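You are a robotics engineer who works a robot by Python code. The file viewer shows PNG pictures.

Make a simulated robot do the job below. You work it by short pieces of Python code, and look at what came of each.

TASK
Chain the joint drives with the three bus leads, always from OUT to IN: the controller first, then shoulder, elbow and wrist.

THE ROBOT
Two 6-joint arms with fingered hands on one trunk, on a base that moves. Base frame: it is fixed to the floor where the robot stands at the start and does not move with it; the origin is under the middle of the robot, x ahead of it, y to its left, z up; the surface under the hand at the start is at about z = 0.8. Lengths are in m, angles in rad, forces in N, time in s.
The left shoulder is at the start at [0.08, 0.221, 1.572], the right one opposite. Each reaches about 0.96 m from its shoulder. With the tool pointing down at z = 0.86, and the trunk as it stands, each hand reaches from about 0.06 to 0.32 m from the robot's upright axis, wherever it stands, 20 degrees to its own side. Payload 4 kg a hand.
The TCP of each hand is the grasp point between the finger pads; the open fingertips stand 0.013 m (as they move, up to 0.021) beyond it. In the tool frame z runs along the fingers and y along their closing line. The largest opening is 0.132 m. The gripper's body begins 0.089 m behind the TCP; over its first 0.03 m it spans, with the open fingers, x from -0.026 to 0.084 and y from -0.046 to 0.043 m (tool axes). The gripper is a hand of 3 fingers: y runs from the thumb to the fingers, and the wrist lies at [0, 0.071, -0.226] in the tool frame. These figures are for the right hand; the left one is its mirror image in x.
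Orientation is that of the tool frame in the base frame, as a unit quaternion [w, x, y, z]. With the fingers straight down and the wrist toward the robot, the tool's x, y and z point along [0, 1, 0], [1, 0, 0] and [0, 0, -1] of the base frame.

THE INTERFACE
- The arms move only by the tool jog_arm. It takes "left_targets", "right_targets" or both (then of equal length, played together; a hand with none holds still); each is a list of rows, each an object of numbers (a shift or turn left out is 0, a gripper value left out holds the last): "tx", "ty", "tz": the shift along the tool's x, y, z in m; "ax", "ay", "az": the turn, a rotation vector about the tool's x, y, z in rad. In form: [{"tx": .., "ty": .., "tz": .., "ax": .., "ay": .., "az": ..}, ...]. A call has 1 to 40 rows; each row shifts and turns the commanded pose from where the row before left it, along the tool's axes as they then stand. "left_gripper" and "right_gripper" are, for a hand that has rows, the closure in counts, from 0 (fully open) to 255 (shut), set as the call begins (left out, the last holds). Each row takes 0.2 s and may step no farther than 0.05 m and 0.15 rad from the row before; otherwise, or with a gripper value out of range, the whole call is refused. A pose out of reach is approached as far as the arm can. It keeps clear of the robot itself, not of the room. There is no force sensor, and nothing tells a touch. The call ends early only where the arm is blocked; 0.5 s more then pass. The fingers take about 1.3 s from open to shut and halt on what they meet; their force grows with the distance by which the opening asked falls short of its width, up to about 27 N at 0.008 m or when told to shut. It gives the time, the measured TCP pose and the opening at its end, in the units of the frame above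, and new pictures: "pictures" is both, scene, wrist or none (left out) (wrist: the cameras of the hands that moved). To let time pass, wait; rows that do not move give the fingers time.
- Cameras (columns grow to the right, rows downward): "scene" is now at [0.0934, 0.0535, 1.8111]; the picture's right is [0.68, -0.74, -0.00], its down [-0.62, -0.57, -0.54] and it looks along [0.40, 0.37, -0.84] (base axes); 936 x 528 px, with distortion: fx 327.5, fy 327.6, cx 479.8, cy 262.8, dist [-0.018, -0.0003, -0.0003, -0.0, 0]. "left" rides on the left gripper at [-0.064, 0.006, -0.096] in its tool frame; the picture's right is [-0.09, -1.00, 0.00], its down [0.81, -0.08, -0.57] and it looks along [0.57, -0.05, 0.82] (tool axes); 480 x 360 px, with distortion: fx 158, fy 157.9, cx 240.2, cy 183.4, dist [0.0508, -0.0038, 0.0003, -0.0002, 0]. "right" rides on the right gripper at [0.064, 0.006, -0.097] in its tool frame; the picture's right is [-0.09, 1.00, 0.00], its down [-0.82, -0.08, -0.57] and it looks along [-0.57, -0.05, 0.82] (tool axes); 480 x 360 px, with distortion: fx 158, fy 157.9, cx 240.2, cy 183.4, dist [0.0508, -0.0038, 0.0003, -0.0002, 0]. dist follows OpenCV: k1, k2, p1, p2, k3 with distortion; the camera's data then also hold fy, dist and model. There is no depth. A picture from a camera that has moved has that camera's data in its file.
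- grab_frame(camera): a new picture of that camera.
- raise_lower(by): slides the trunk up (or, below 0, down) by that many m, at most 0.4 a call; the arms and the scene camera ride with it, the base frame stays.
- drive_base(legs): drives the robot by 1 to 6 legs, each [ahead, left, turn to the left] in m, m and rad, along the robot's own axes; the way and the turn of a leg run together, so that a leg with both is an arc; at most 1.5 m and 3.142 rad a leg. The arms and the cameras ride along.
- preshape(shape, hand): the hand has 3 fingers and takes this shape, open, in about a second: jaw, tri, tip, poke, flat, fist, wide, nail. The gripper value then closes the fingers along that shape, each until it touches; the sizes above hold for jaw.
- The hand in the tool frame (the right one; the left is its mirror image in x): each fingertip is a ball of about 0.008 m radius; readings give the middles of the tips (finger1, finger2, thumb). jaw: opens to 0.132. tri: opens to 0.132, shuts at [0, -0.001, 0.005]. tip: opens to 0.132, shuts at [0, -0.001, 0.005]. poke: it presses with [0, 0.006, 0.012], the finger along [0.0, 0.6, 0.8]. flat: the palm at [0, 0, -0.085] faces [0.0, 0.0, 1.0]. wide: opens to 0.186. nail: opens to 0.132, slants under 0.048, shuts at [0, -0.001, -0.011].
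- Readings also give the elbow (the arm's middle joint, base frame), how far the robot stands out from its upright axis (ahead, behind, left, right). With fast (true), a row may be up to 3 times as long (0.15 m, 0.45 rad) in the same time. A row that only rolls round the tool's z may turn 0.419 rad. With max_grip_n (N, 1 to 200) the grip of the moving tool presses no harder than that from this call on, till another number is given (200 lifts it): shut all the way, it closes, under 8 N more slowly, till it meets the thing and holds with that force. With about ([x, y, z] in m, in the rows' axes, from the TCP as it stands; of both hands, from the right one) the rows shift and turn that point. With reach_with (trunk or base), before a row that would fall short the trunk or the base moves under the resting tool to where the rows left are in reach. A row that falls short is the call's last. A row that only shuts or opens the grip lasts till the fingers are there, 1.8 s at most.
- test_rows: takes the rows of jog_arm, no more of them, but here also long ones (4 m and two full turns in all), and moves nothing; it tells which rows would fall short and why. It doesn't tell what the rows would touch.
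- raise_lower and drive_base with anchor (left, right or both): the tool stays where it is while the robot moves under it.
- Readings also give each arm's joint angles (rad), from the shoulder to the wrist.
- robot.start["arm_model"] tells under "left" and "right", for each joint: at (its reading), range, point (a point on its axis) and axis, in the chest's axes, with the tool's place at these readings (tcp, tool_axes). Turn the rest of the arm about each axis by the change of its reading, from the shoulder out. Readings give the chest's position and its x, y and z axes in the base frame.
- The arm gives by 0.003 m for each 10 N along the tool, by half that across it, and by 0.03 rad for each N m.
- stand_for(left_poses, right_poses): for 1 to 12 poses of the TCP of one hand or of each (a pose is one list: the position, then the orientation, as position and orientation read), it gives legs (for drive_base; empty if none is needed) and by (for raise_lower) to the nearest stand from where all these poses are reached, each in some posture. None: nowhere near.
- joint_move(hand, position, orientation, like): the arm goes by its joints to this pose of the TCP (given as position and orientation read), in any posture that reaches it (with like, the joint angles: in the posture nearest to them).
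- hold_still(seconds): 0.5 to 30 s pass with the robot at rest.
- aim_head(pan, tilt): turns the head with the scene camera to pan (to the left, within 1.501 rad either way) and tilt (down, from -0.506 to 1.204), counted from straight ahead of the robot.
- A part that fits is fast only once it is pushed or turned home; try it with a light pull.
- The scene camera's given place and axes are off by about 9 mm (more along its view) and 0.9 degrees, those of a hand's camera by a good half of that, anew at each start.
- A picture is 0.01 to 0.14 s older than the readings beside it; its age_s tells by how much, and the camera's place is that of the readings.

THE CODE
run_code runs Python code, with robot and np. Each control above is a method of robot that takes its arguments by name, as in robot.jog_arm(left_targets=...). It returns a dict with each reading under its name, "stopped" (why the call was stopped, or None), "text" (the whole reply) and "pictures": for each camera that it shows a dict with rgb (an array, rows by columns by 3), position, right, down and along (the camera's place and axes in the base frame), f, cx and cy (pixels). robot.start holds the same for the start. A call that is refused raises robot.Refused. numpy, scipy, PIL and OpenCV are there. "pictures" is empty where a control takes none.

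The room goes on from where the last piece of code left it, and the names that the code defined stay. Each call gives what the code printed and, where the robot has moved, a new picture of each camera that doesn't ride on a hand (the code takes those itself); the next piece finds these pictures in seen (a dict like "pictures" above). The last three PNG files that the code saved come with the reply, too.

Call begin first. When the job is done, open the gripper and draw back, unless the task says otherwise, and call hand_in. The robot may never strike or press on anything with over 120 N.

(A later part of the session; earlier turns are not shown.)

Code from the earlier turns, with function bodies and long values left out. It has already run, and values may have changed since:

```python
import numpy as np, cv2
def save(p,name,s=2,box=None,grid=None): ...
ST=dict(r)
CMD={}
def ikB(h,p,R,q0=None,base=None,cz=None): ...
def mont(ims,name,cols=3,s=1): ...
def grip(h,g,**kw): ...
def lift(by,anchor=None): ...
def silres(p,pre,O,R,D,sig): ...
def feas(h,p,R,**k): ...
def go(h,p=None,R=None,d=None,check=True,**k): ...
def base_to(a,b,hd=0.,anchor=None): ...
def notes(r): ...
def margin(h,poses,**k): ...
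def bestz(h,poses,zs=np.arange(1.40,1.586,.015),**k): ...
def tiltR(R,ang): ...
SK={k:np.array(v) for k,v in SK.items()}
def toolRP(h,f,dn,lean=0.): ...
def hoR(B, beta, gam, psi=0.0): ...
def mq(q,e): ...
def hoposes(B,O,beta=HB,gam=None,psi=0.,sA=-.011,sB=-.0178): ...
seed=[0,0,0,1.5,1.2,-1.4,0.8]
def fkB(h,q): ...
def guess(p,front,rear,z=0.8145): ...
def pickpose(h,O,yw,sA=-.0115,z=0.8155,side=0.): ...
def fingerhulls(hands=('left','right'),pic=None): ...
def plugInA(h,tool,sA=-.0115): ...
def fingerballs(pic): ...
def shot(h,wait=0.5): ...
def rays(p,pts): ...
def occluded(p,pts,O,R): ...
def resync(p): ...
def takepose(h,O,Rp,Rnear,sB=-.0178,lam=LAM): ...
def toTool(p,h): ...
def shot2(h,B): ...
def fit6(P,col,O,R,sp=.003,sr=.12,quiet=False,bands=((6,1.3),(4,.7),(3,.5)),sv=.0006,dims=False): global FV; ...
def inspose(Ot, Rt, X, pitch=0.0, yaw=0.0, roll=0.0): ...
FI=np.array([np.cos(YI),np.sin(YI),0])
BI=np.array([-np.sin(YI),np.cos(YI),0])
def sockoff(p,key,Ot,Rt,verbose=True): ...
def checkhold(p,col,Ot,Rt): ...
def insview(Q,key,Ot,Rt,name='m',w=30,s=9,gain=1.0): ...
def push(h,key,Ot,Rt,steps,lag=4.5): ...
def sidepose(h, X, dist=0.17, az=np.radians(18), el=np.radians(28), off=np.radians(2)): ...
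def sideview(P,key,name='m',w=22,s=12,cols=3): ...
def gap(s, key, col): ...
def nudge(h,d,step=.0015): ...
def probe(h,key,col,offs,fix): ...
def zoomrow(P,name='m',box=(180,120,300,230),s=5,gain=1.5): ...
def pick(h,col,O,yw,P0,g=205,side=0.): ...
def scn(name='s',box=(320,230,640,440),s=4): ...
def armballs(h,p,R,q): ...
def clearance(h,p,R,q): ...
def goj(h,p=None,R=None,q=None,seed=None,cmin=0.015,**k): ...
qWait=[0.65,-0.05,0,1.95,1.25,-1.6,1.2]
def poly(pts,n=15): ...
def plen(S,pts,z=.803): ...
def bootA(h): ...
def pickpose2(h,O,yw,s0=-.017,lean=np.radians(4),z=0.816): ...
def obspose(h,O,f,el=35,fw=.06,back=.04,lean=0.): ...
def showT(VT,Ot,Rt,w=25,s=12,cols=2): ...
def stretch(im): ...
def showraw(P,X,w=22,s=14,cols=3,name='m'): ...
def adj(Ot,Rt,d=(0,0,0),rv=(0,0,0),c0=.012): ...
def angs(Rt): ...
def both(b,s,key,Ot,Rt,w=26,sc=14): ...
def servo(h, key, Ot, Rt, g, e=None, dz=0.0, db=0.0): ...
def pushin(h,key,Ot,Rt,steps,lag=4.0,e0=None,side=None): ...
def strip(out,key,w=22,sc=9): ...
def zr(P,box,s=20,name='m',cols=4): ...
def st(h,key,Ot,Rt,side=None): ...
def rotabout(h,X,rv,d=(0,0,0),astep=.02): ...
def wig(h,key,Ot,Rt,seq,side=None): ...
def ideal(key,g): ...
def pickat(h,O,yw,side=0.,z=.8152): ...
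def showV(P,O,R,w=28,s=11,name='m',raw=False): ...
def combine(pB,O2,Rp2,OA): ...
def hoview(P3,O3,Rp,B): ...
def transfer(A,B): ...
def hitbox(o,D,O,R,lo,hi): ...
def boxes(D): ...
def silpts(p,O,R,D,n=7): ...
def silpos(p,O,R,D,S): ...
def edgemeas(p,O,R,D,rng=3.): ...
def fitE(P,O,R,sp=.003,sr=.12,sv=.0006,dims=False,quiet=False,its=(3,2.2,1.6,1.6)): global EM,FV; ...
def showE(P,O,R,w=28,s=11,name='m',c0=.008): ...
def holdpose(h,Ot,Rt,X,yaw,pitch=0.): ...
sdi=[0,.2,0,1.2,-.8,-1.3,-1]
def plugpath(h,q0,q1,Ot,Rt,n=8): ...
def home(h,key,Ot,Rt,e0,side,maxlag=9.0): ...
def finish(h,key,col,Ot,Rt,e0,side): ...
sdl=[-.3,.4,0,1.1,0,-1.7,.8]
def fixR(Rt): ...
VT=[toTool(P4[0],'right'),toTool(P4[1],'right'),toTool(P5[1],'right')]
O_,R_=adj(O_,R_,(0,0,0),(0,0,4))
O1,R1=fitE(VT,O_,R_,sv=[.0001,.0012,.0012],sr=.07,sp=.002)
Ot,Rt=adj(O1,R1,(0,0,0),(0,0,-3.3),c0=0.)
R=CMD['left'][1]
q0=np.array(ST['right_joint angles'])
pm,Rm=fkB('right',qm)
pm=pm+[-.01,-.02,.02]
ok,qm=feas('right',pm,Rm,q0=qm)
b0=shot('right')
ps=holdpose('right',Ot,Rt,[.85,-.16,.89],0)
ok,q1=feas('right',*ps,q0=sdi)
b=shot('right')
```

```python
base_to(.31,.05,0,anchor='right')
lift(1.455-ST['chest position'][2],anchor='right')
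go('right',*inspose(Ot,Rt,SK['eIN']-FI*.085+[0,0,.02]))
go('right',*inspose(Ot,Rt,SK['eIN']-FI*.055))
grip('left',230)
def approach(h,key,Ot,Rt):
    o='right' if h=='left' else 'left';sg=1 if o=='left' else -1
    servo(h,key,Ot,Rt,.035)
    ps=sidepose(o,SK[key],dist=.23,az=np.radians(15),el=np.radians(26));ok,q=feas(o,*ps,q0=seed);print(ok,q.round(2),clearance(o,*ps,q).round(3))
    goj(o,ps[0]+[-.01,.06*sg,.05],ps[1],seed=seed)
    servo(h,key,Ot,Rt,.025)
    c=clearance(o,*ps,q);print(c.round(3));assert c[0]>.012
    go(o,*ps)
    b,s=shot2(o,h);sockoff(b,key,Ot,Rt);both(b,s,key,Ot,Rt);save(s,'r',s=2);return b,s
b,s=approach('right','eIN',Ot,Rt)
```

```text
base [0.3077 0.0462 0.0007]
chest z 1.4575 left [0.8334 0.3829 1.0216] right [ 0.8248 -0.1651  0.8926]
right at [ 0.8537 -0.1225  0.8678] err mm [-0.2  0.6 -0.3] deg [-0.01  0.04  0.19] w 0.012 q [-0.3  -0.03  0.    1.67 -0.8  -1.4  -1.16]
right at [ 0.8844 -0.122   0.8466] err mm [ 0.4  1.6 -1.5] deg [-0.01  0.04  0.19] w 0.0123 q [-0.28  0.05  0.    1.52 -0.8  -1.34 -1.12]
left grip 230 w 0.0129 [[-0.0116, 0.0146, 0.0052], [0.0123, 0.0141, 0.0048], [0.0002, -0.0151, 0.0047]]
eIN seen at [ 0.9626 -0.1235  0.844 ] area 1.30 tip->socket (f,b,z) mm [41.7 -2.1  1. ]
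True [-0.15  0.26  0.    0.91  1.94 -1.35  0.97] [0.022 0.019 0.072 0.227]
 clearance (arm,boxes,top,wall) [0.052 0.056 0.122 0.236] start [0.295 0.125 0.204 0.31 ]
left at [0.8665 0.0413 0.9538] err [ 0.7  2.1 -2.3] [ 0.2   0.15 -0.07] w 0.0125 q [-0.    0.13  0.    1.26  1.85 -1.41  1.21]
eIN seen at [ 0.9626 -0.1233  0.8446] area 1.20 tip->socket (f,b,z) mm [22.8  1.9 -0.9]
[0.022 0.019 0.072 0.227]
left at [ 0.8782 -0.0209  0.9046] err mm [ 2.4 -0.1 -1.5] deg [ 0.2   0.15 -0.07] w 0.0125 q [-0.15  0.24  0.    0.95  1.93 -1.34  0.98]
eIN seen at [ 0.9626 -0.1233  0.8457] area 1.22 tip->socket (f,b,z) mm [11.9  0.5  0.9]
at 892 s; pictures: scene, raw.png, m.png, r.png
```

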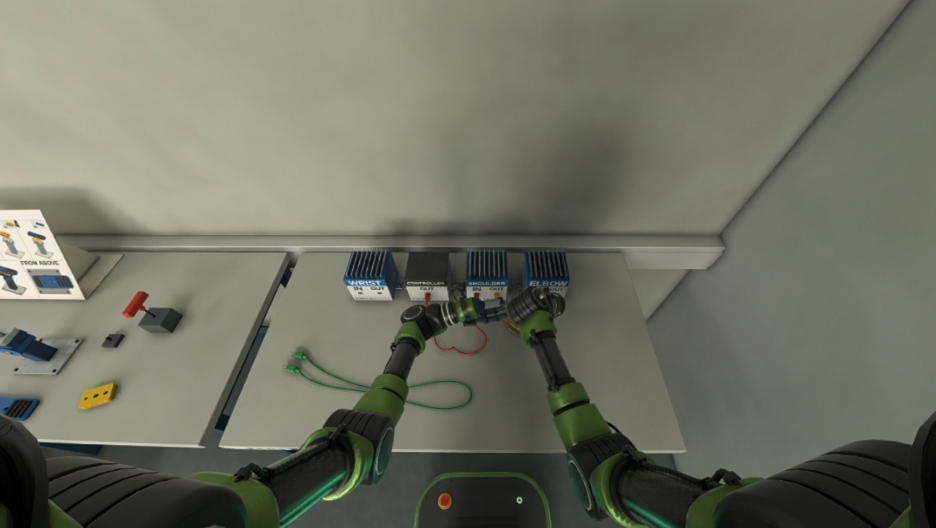

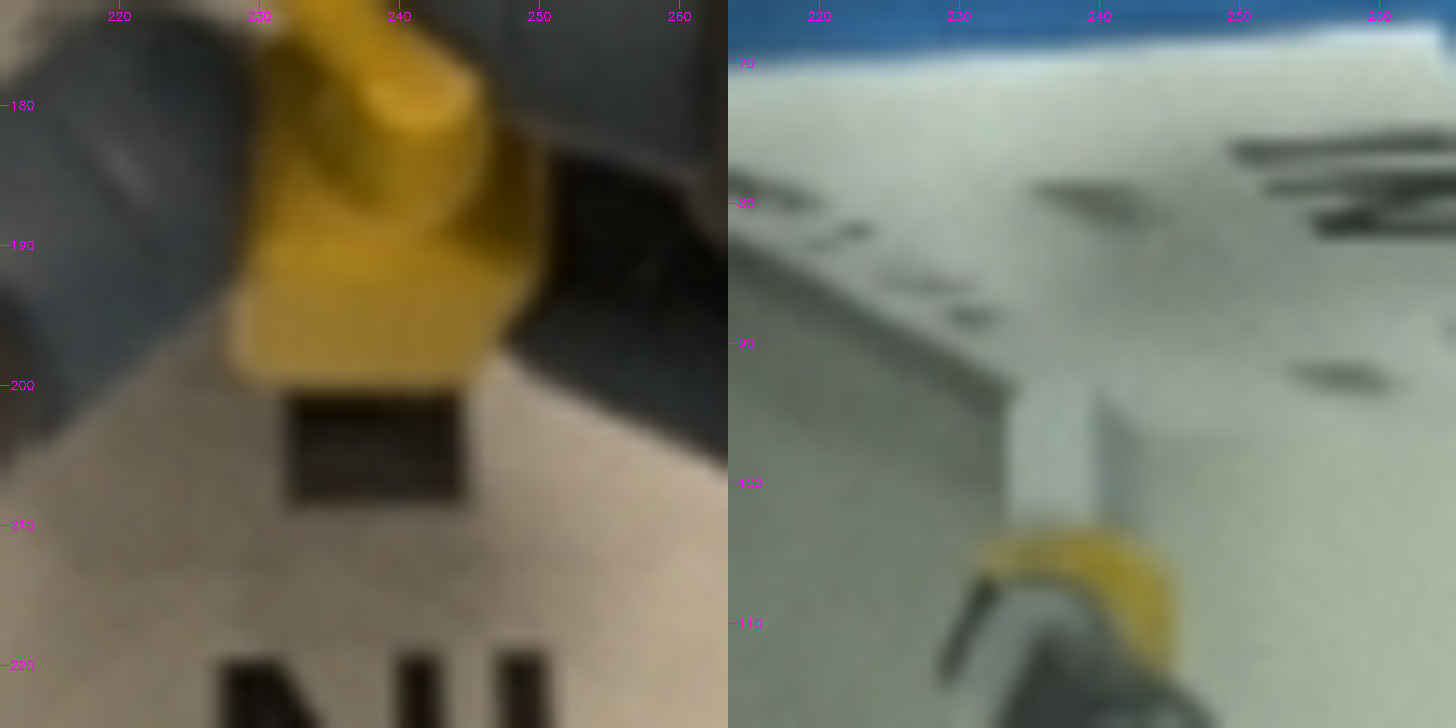

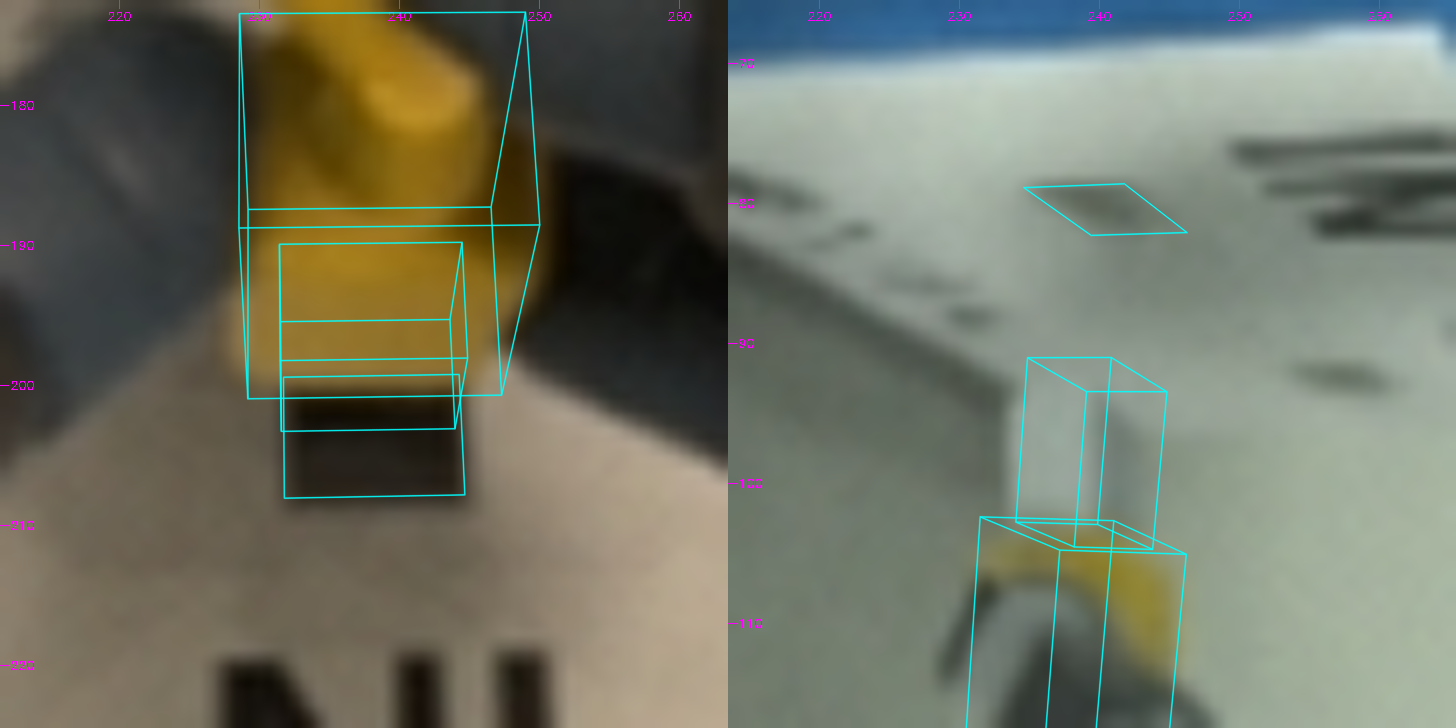

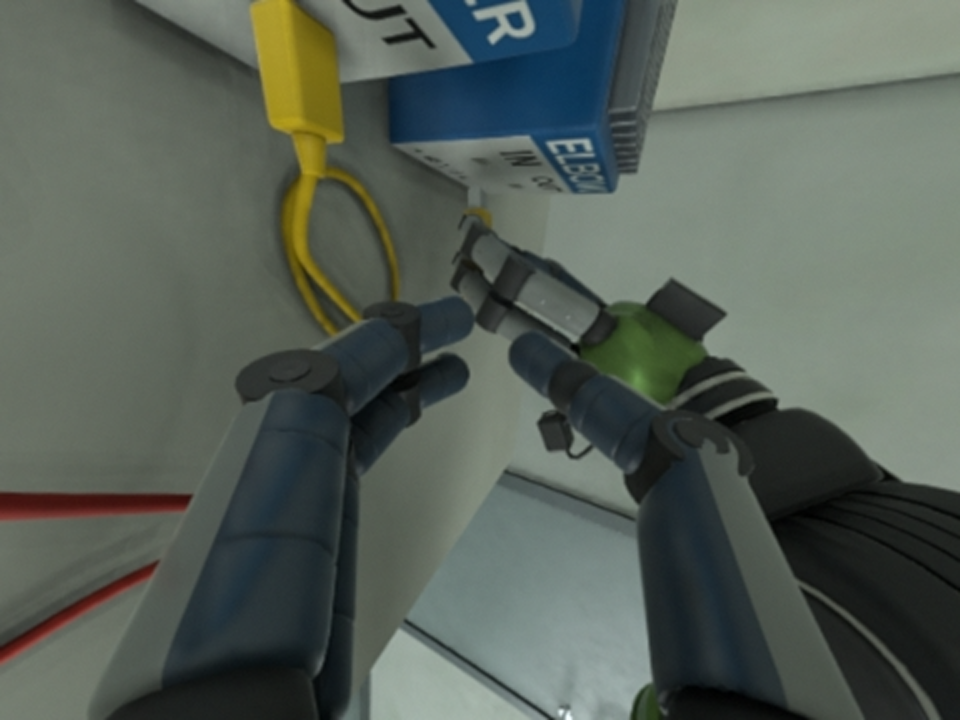

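```python
VT=[toTool(b,'right'),toTool(s,'right')]
O_,R_=adj(Ot,Rt,(-0.5,0,-0.6),(0,-5.5,3.4));print(O_,angs(R_))
FV=np.zeros((2,4));EM=[[],[]];showE(VT,O_,R_,s=14,w=24,c0=.004,name='raw')
O1,R1=fitE(VT,O_,R_,sv=[.0001,.001],sr=.03,sp=.001,its=(1.5,1.5));print(O1,angs(R1));showE(VT,O1,R1,s=14,w=24,c0=.004)
```

```text
[-0.0186 -0.0015  0.0142] lean 32.5 yaw -12.2 roll -4.4
fitE d [-0.3 -0.1 -0.4] rot [ 0.1 -1.3  0.8] sd [0.7 0.4 0.4] [1.4 1.  1.2] views [[-0.0, -0.0, -0.0, 0.0], [1.0, 0.2, 0.4, 0.1]] n [8, 45] rms 0.46 
[-0.0184 -0.0015  0.0139] lean 33.7 yaw -13.3 roll -4.8
at 892 s; pictures: raw.png, m.png
```

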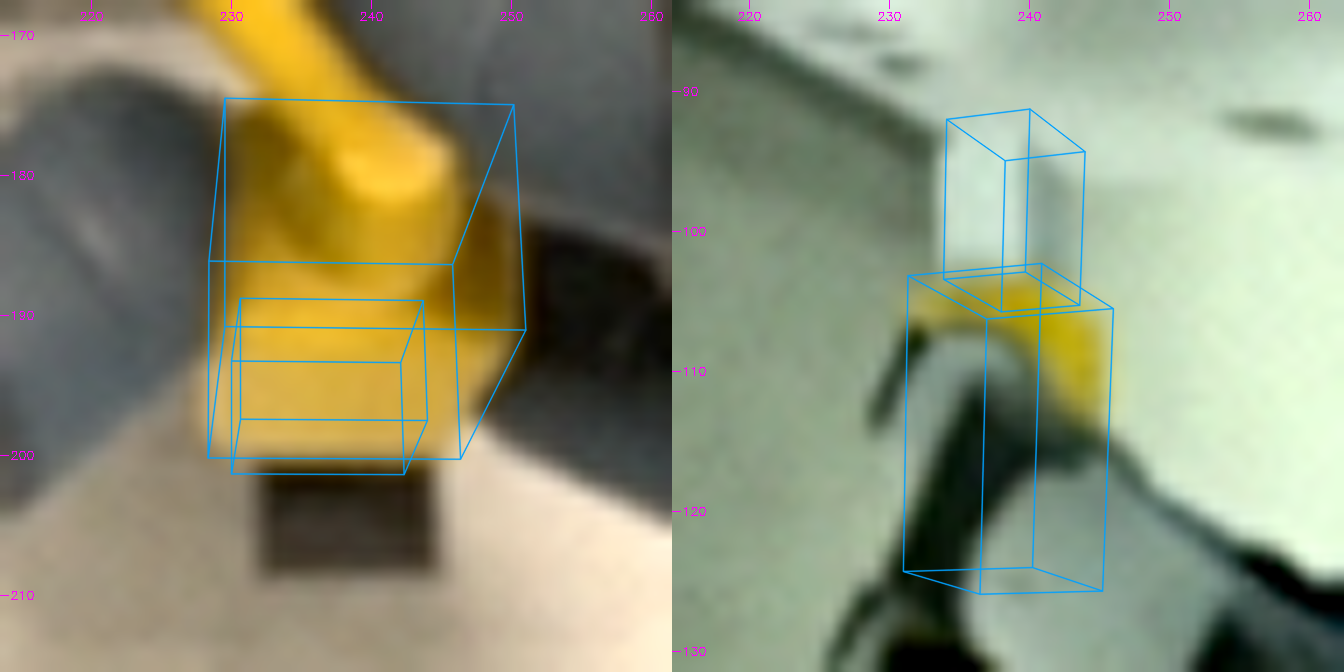

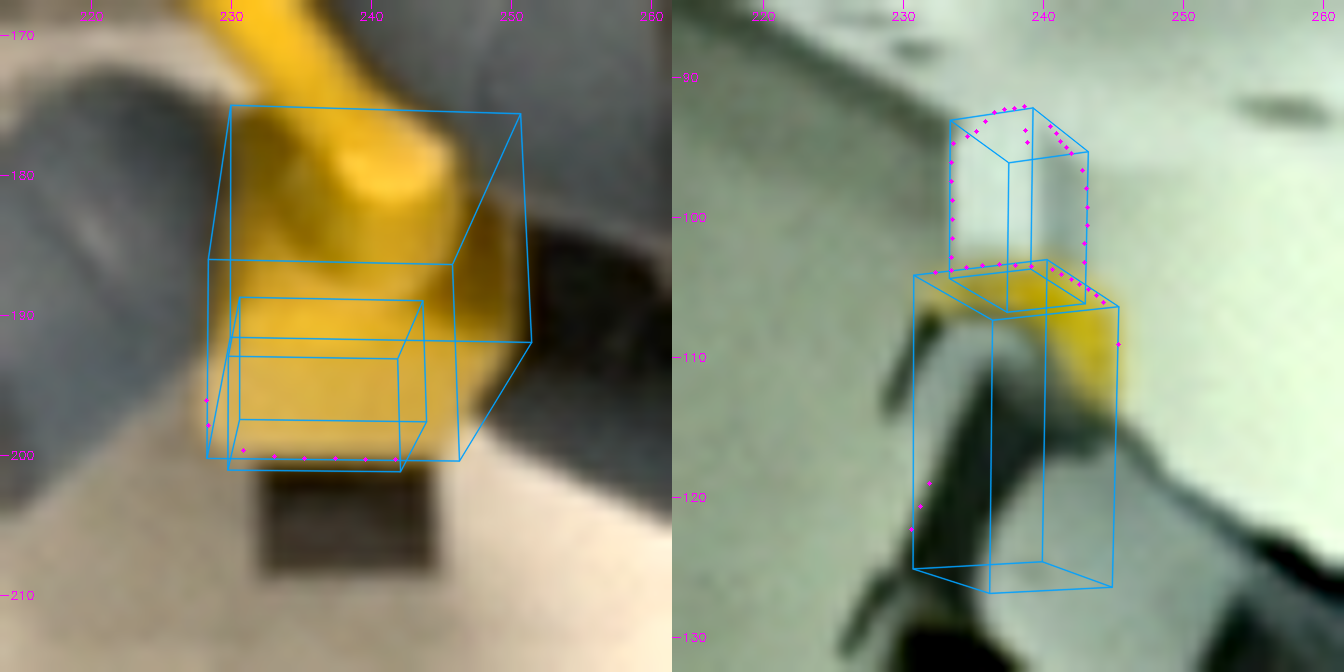

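```python
Ot,Rt=O1,R1
t,R=b['tool'];pd,Rd=inspose(Ot,Rt,t+R@Ot);print(feas('right',pd,Rd),clearance('right',pd,Rd,feas('right',pd,Rd)[1]).round(3))
servo('right','eIN',Ot,Rt,.024)
servo('right','eIN',Ot,Rt,.021)
b,s=shot2('left','right');sockoff(b,'eIN',Ot,Rt);both(b,s,'eIN',Ot,Rt);print(ST['right_fingertips'])
```

```text
(np.True_, array([-0.2506,  0.0688,  0.    ,  1.4505, -0.8605, -1.15  , -1.0629])) [0.026 0.016 0.031 0.226]
eIN seen at [ 0.9626 -0.1233  0.8457] area 1.20 tip->socket (f,b,z) mm [12.9  2.1  2.8]
eIN seen at [ 0.9626 -0.1241  0.8468] area 0.74 tip->socket (f,b,z) mm [11.2 -0.2  2.5]
eIN seen at [ 0.9626 -0.124   0.849 ] area 0.41 tip->socket (f,b,z) mm [ 8.2 -0.4  2. ]
[[0.0126, 0.0047, 0.0017], [-0.0122, 0.0121, 0.0046], [-0.0004, -0.0132, 0.0019]]
at 895 s; pictures: scene, raw.png, m.png
```

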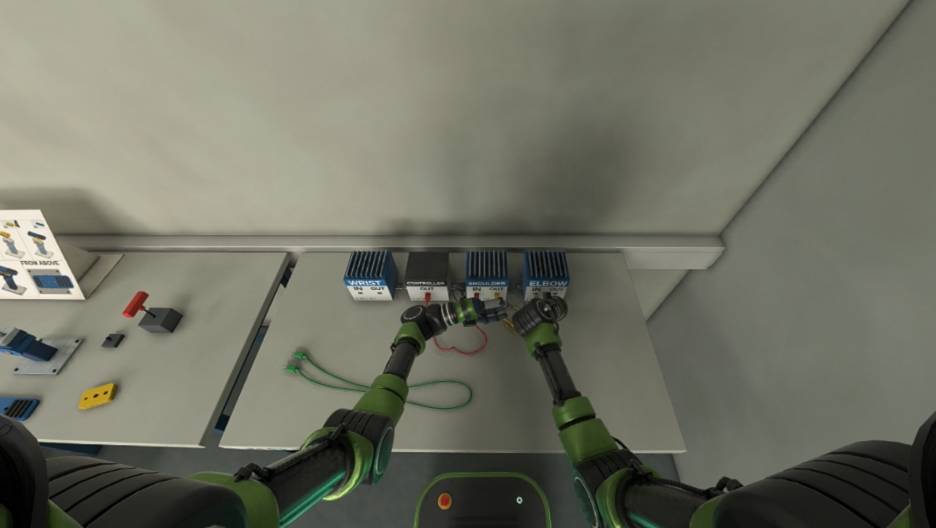

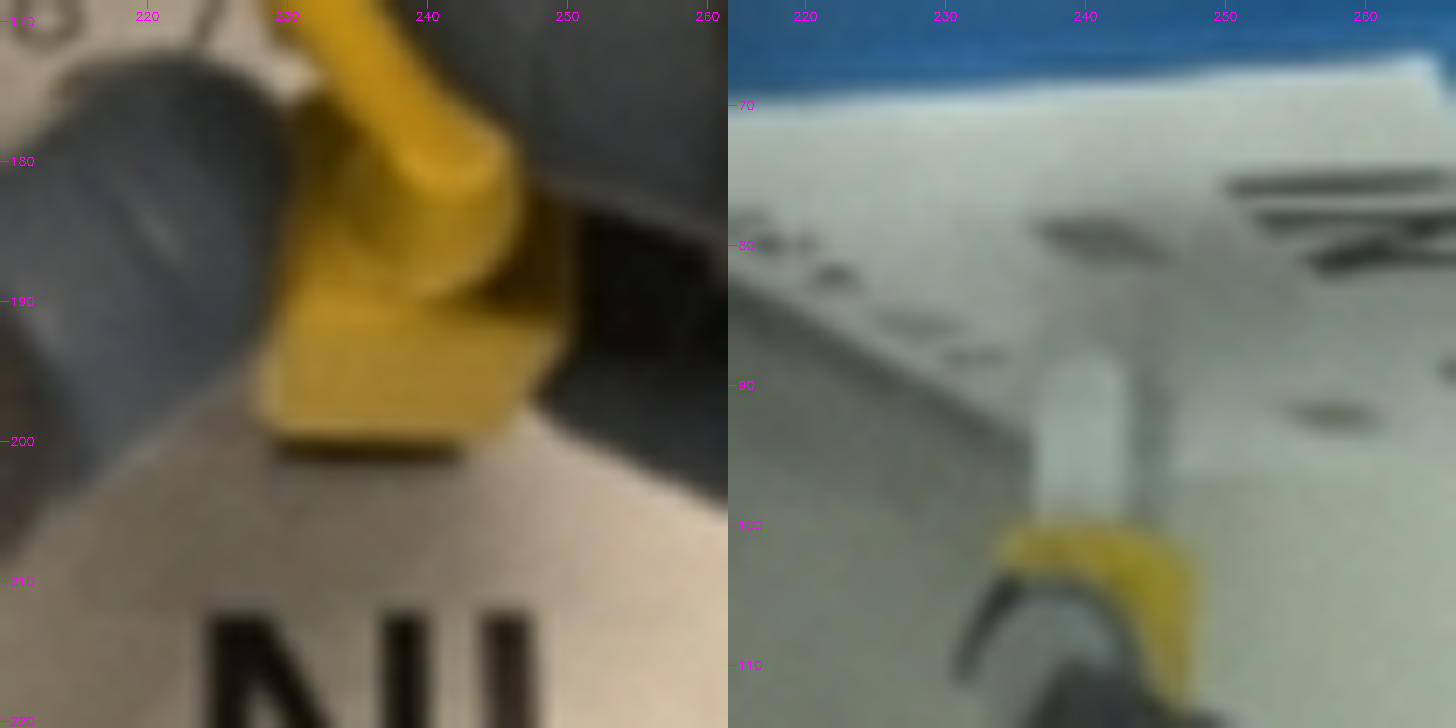

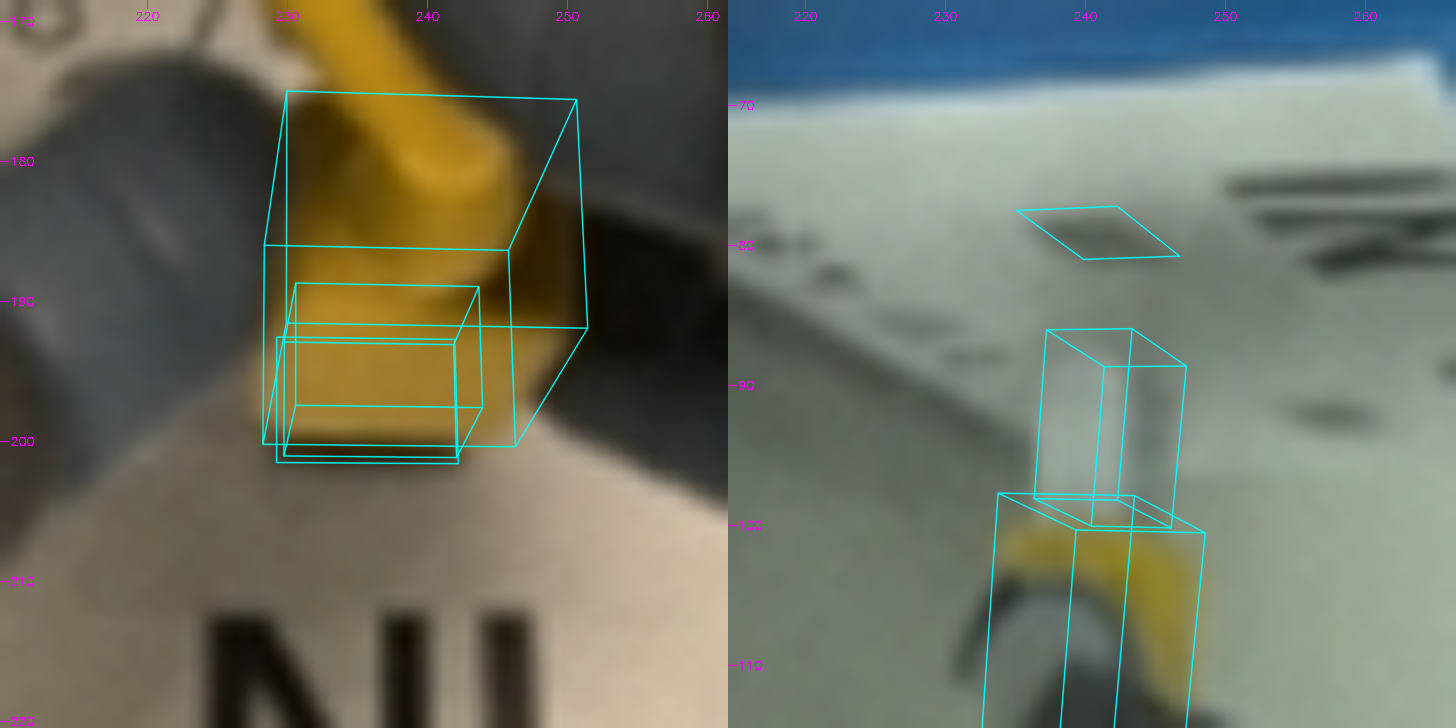

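```python
t,R=b['tool'];tip=t+R@(Ot+Rt[:,0]*.0125)
Ot,Rt=adj(Ot,Rt,(-.5,0,0),(0,-2.3,0),c0=0.)
rotabout('right',tip,-BI*2.3,d=np.array([0,.0003,-.0013])+FI*.005)
o2=[st('right','eIN',Ot,Rt,s)]
nudge('right',FI*.0015);o2.append(st('right','eIN',Ot,Rt,s))
zr([o[0] for o in o2],(222,184,254,212),s=16,name='r',cols=2)
zr([o[1] for o in o2],(226,72,256,104),s=16,name='l',cols=2)
```

```text
front at (f,b,z) [-16.9  -0.7  -0.7] lag [ 0.9 -1.2 -2.2] tips y [  4.7  12.1 -13.2]
front at (f,b,z) [-15.4  -0.2   0.5] lag [ 0.9 -0.7 -1. ] tips y [  4.7  12.1 -13.2]
at 897 s; pictures: scene, r.png, l.png
```

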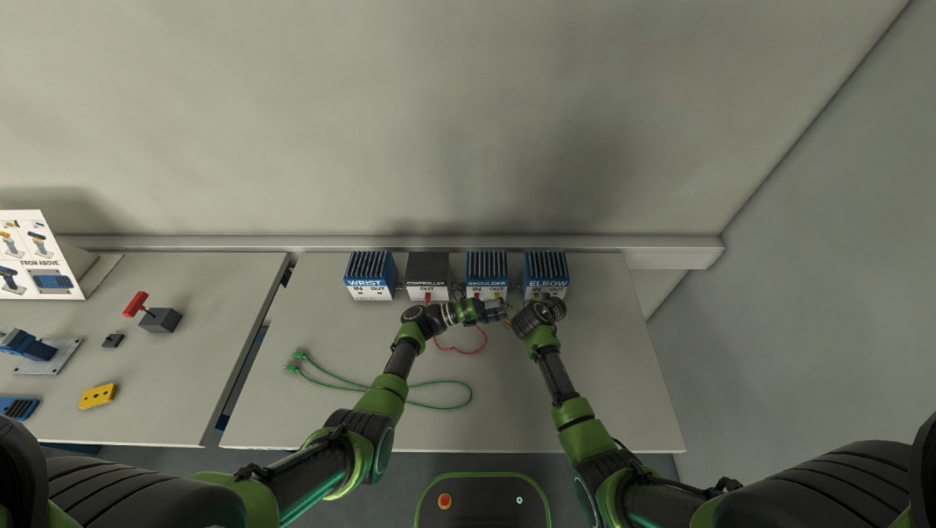

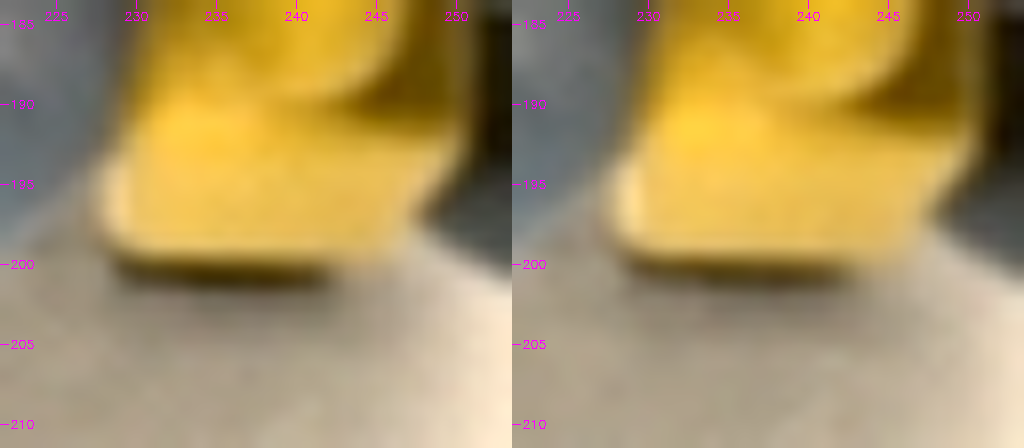

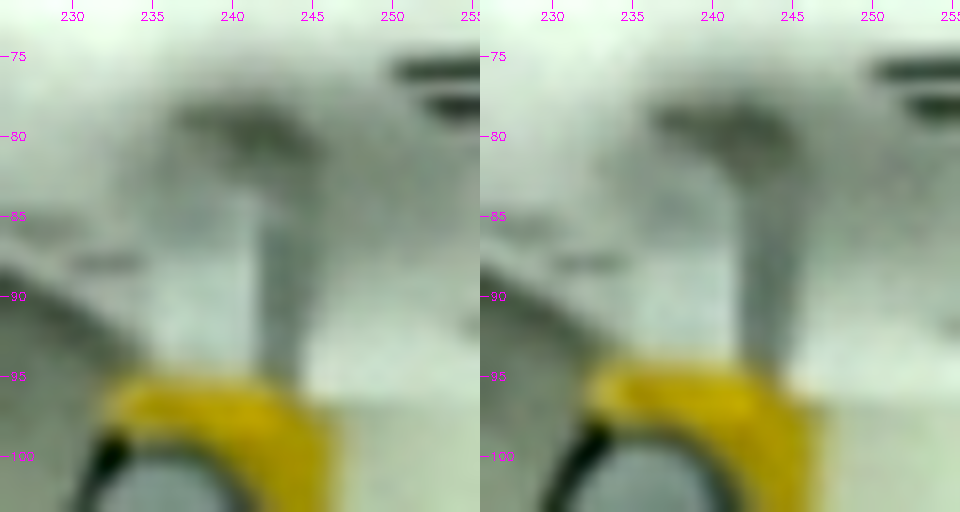

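```python
e0=np.array([.0007,-.0008,-.0012])
out,_=pushin('right','eIN',Ot,Rt,[3,2,2.5,2,2,2,2],side=s,lag=3.6,e0=e0)
zr([o[0] for o in out],(222,168,256,210),s=7,name='r',cols=7)
zr([o[1] for o in out],(224,70,258,110),s=7,name='l',cols=7)
```

```text
cmd gap 12.6 meas gap 11.9 lag [ 0.6 -0.5  0.2] deg [-0.1 -0.1  0.2] tips y [  4.7  12.1 -13.2]
cmd gap 10.6 meas gap 9.9 lag [0.7 0.5 0.6] deg [-0.3  0.   0.2] tips y [  4.7  12.1 -13.2]
cmd gap 8.1 meas gap 9.4 lag [-1.3  0.8  0.7] deg [-0.2  0.1 -0.1] tips y [  4.7  12.1 -11.1]
cmd gap 6.1 meas gap 5.9 lag [0.2 0.9 0.1] deg [-0.1 -0.1 -0. ] tips y [  4.7  12.1 -11.1]
cmd gap 4.1 meas gap 5.3 lag [-1.2  1.5  1.7] deg [-0.1 -0.1  0.1] tips y [  4.7  12.1 -11.1]
cmd gap 2.1 meas gap 4.1 lag [-2.   0.9  0.3] deg [-0.2  0.1 -0.1] tips y [  4.7  12.1 -11.1]
cmd gap 0.1 meas gap 3.2 lag [-3.1  0.8 -0.6] deg [-0.2  0.   0. ] tips y [  4.7  12.6 -11.1]
at 906 s; pictures: scene, r.png, l.png
```

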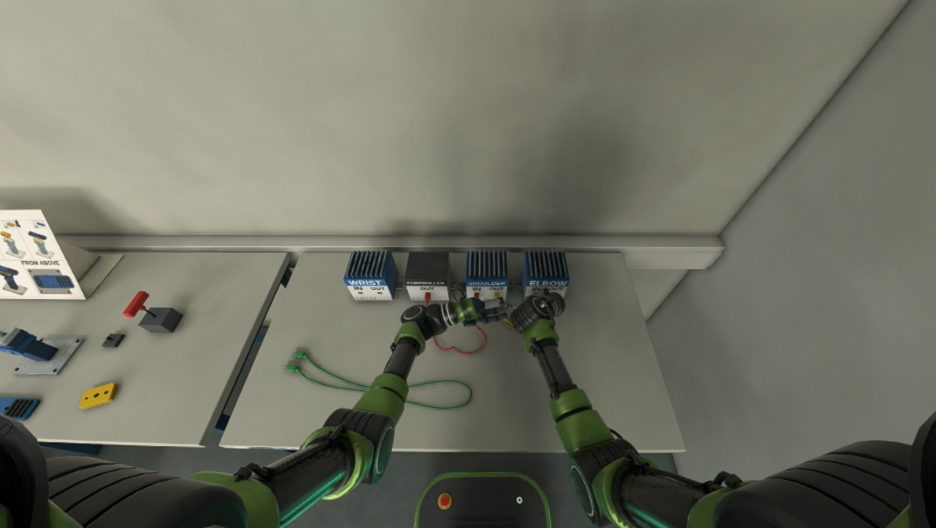

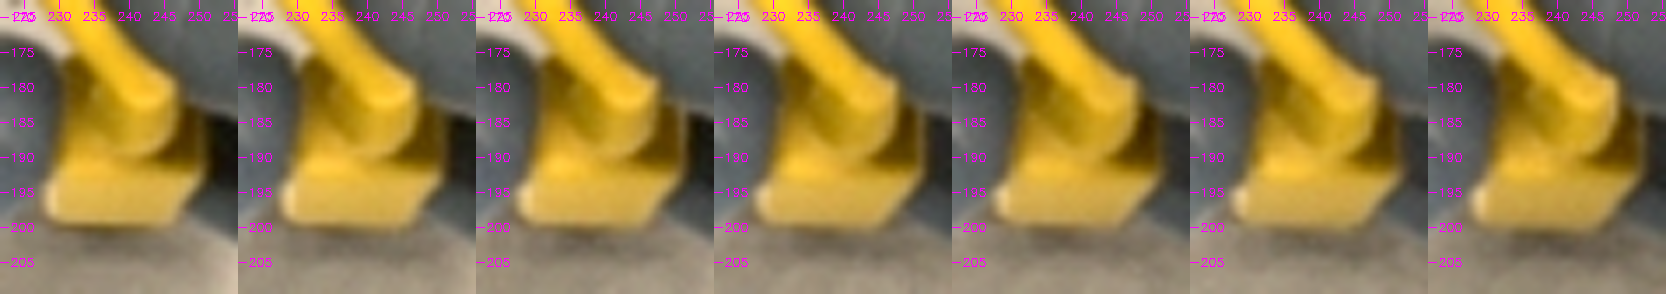

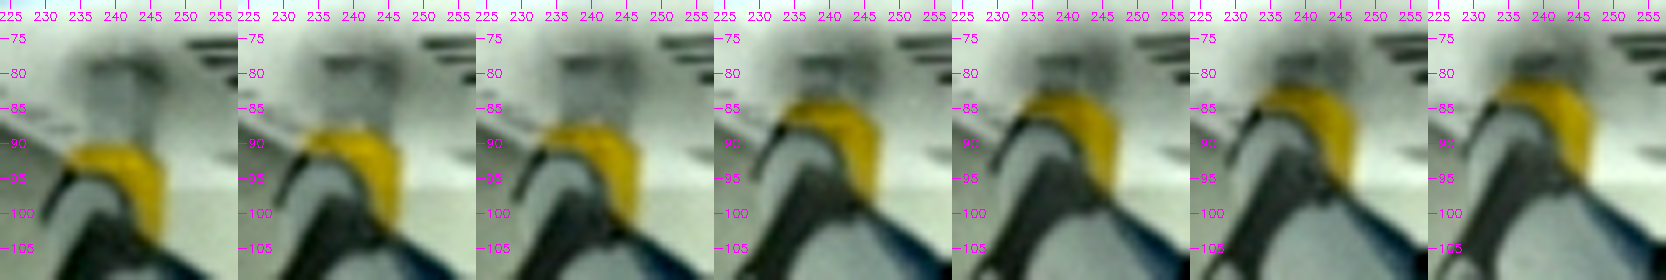

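```python
out=home('right','eIN',Ot,Rt,e0,s)
zr([o[0] for o in out],(222,168,256,210),s=7,name='r',cols=8)
zr([o[1] for o in out],(224,70,258,110),s=7,name='l',cols=8)
```

```text
cmd gap -1.4 meas gap 0.0 lag [-1.4  0.9  0.1] deg [-0.3  0.   0.2] tips y [  4.7  12.6 -11.7]
cmd gap -2.9 meas gap -1.5 lag [-1.4  1.9 -0.5] deg [-0.3  0.   0.2] tips y [  4.7  12.6 -11.7]
cmd gap -4.4 meas gap -1.8 lag [-2.6  0.9 -1.3] deg [-0.2  0.1  0.2] tips y [  4.7  12.6 -11.7]
cmd gap -5.9 meas gap -2.0 lag [-3.9  1.  -1.5] deg [-0.2  0.1  0.2] tips y [  4.7  12.6 -11.7]
cmd gap -7.4 meas gap -1.8 lag [-5.6 -0.3 -0.3] deg [-0.2  0.1  0.3] tips y [  4.7  12.6 -10.9]
at 914 s; pictures: scene, r.png, l.png
```

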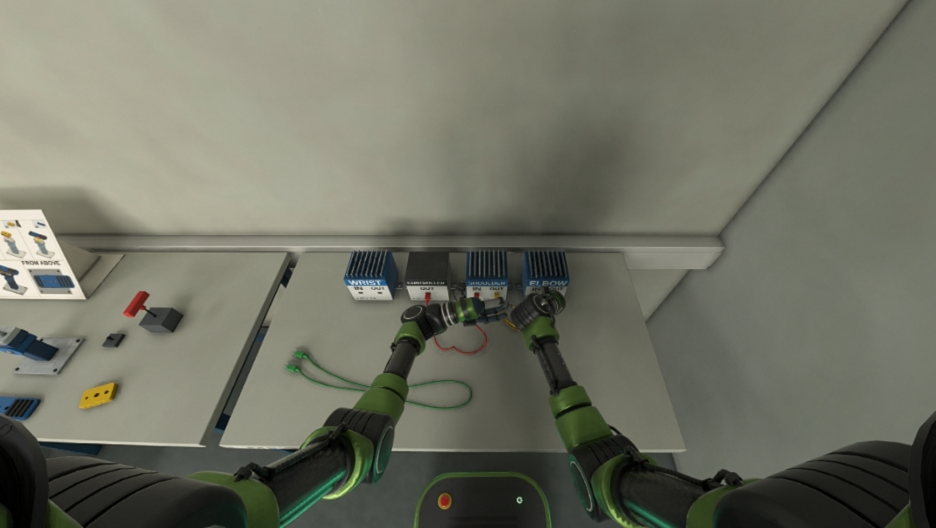

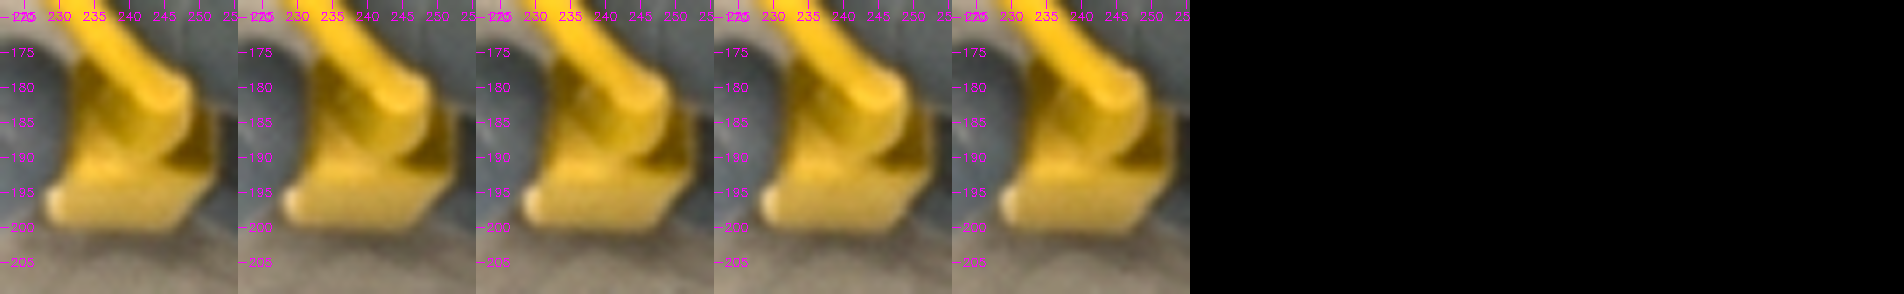

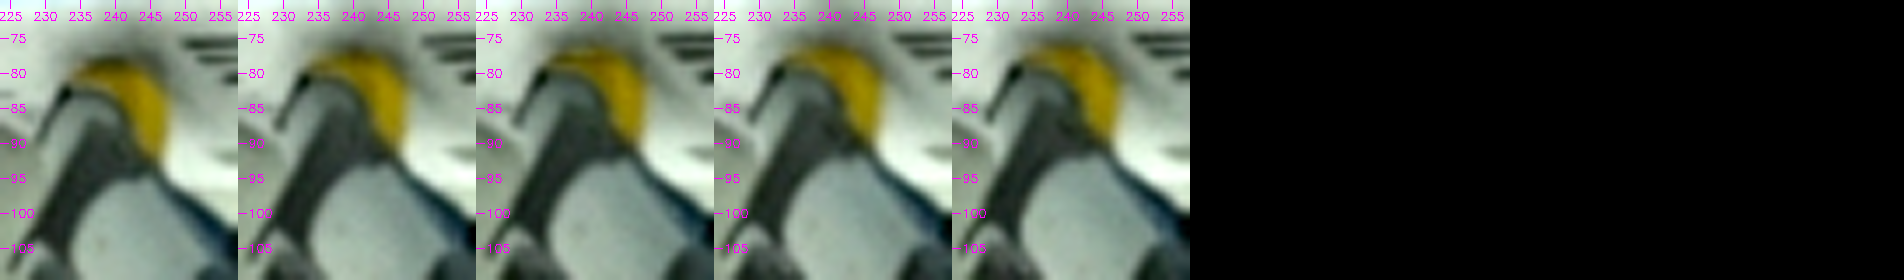

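```python
b,s=finish('right','eIN','y',Ot,Rt,e0,s)
```

```text
front at (f,b,z) [1.6 0.1 1.2] lag [ 0.3 -0.2 -0.1] tips y [  4.7  12.6 -10.9]
front at (f,b,z) [1.7 0.1 0.3] lag [ 3.4 -0.2 -1.1] tips y [  4.7  12.6 -11.5]
front at (f,b,z) [ 1.8 -0.1  0.5] lag [-0.1 -0.4 -0.8] tips y [  4.7  12.6 -11.5]
right grip 215 w 0.0218 [[0.012, 0.0195, 0.0062], [-0.0117, 0.0187, 0.0046], [-0.0001, -0.0198, 0.0043]]
right grip 198 w 0.0289 [[0.012, 0.0229, 0.0056], [-0.0116, 0.0218, 0.0061], [-0.0001, -0.0231, 0.0032]]
right at [ 0.9236 -0.1263  0.8731] err mm [ 2.4  1.5 -1.2] deg [-0.15 -0.09  0.07] w 0.0288 q [-0.25  0.05  0.    1.54 -0.87 -1.16 -1.08]
gap 1.7
at 923 s; pictures: scene, m.png
```

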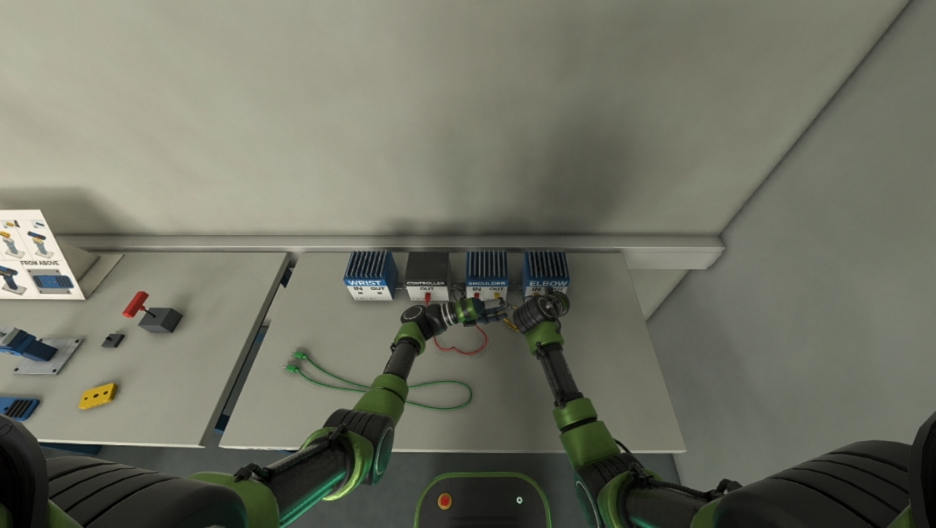

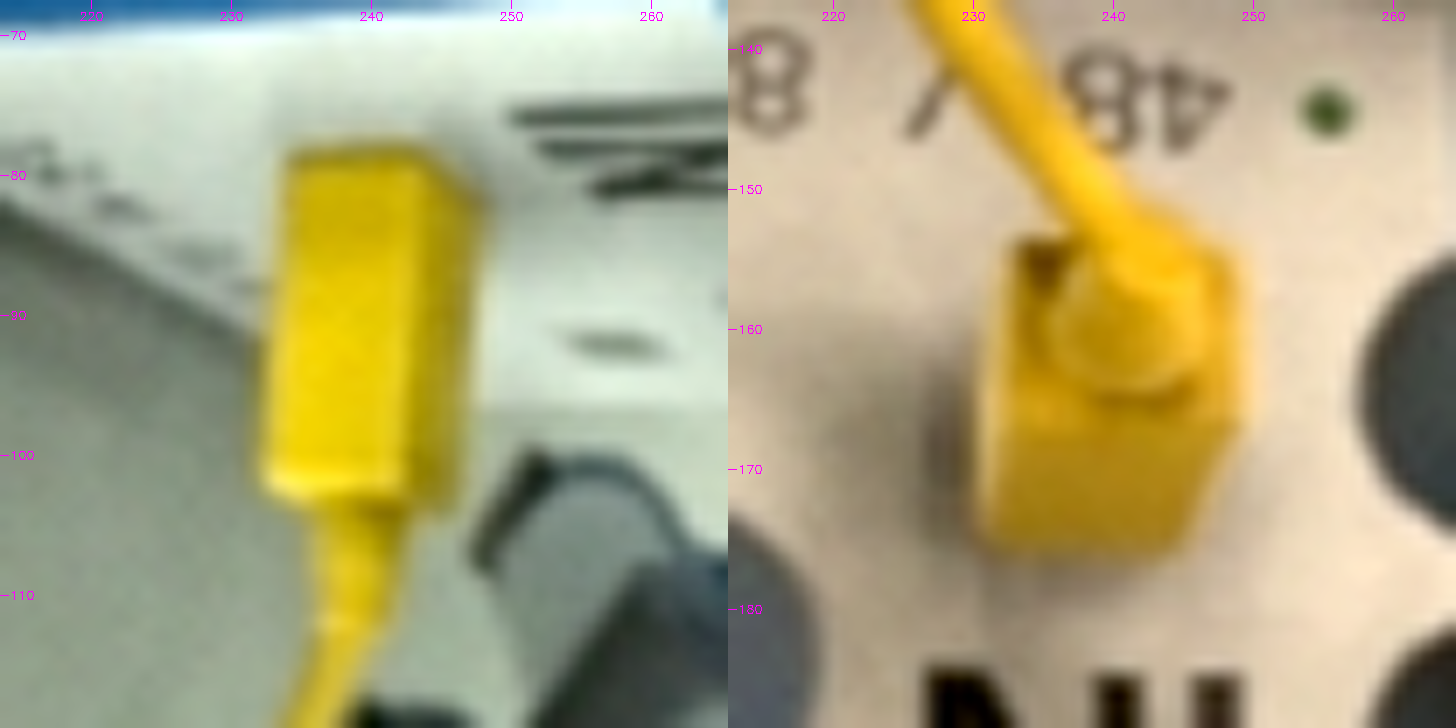

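```python
go('left',d=[-.01,.06,.05])
goj('left',q=qWait)
R=CMD['right'][1];go('right',d=-R[:,2]*.07)
lift(1.572-ST['chest position'][2])
goj('right',q=qWait)
base_to(.24,.10,0)
S=scn(box=(300,230,600,430),s=4)
Og=np.array([.755,.59,.808]);ps=[pickpose('left',Og,1.5),pickpose('left',Og,1.5,z=.86)]
for a in(.26,.29,.31):
    for b_ in(.3,.38,.45,.52):
        z,m=bestz('left',ps,base=(a,b_,0),seed=sdl);print(a,b_,round(z,3),round(m,3),ikB('left',*ps[0],q0=sdl,base=(a,b_,0),cz=z)[0].round(2))
print(ST['stands out'])
```

```text
left at [0.8658 0.0398 0.955 ] err mm [-0.   0.6 -1.1] deg [0.18 0.12 0.08] w 0.0125 q [-0.01  0.13  0.    1.26  1.85 -1.41  1.21]
 clearance (arm,boxes,top,wall) [0.075 0.057 0.127 0.239] start [0.065 0.06  0.123 0.24 ]
left at [0.8361 0.384  1.0216] err [-0.4  1.  -1.5] [ 0.05  0.24 -0.21] w 0.0125 q [ 0.66 -0.06  0.    1.96  1.25 -1.61  1.2 ]
right at [ 0.8802 -0.1323  0.9286] err mm [ 0.4  0.6 -1.9] deg [-0.15 -0.09  0.07] w 0.0288 q [-0.27 -0.06  0.    1.82 -0.83 -1.29 -1.21]
chest z 1.5688 left [0.8355 0.3847 1.1365] right [ 0.8801 -0.1313  1.0447]
 clearance (arm,boxes,top,wall) [0.309 0.099 0.226 0.232] start [0.309 0.104 0.229 0.264]
right at [ 0.8361 -0.2882  1.1347] err [-0.   0.6 -0.7] [ 0.    0.2  -0.09] w 0.0289 q [ 0.66 -0.06  0.    1.96  1.25 -1.61  1.2 ]
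base [ 0.2371  0.1027 -0.0033]
0.26 0.3 1.565 0.077 [ 0.11  0.51  0.    0.49 -0.11 -1.66 -0.15]
0.26 0.38 1.565 0.078 [-0.05  0.49  0.    0.52 -0.01 -1.69 -0.02]
0.26 0.45 1.55 0.041 [-0.2   0.48  0.    0.6   0.08 -1.75  0.11]
0.26 0.52 1.535 0.038 [-0.33  0.53  0.    0.57  0.16 -1.75  0.23]
0.29 0.3 1.58 0.099 [ 0.12  0.4   0.    0.63 -0.12 -1.69 -0.16]
0.29 0.38 1.58 0.084 [-0.06  0.39  0.    0.65 -0.01 -1.71 -0.01]
0.29 0.45 1.58 0.105 [-0.21  0.44  0.    0.57  0.09 -1.67  0.12]
0.29 0.52 1.565 0.096 [-0.35  0.49  0.    0.54  0.17 -1.67  0.24]
0.31 0.3 1.58 0.071 [ 0.12  0.31  0.    0.77 -0.12 -1.74 -0.18]
0.31 0.38 1.58 0.056 [-0.06  0.3   0.    0.79 -0.01 -1.76 -0.01]
0.31 0.45 1.58 0.075 [-0.22  0.34  0.    0.73  0.09 -1.73  0.13]
0.31 0.52 1.58 0.104 [-0.37  0.44  0.    0.56  0.18 -1.65  0.25]
[0.555, 0.29, 0.5, 0.504]
at 941 s; pictures: scene, s.png
```

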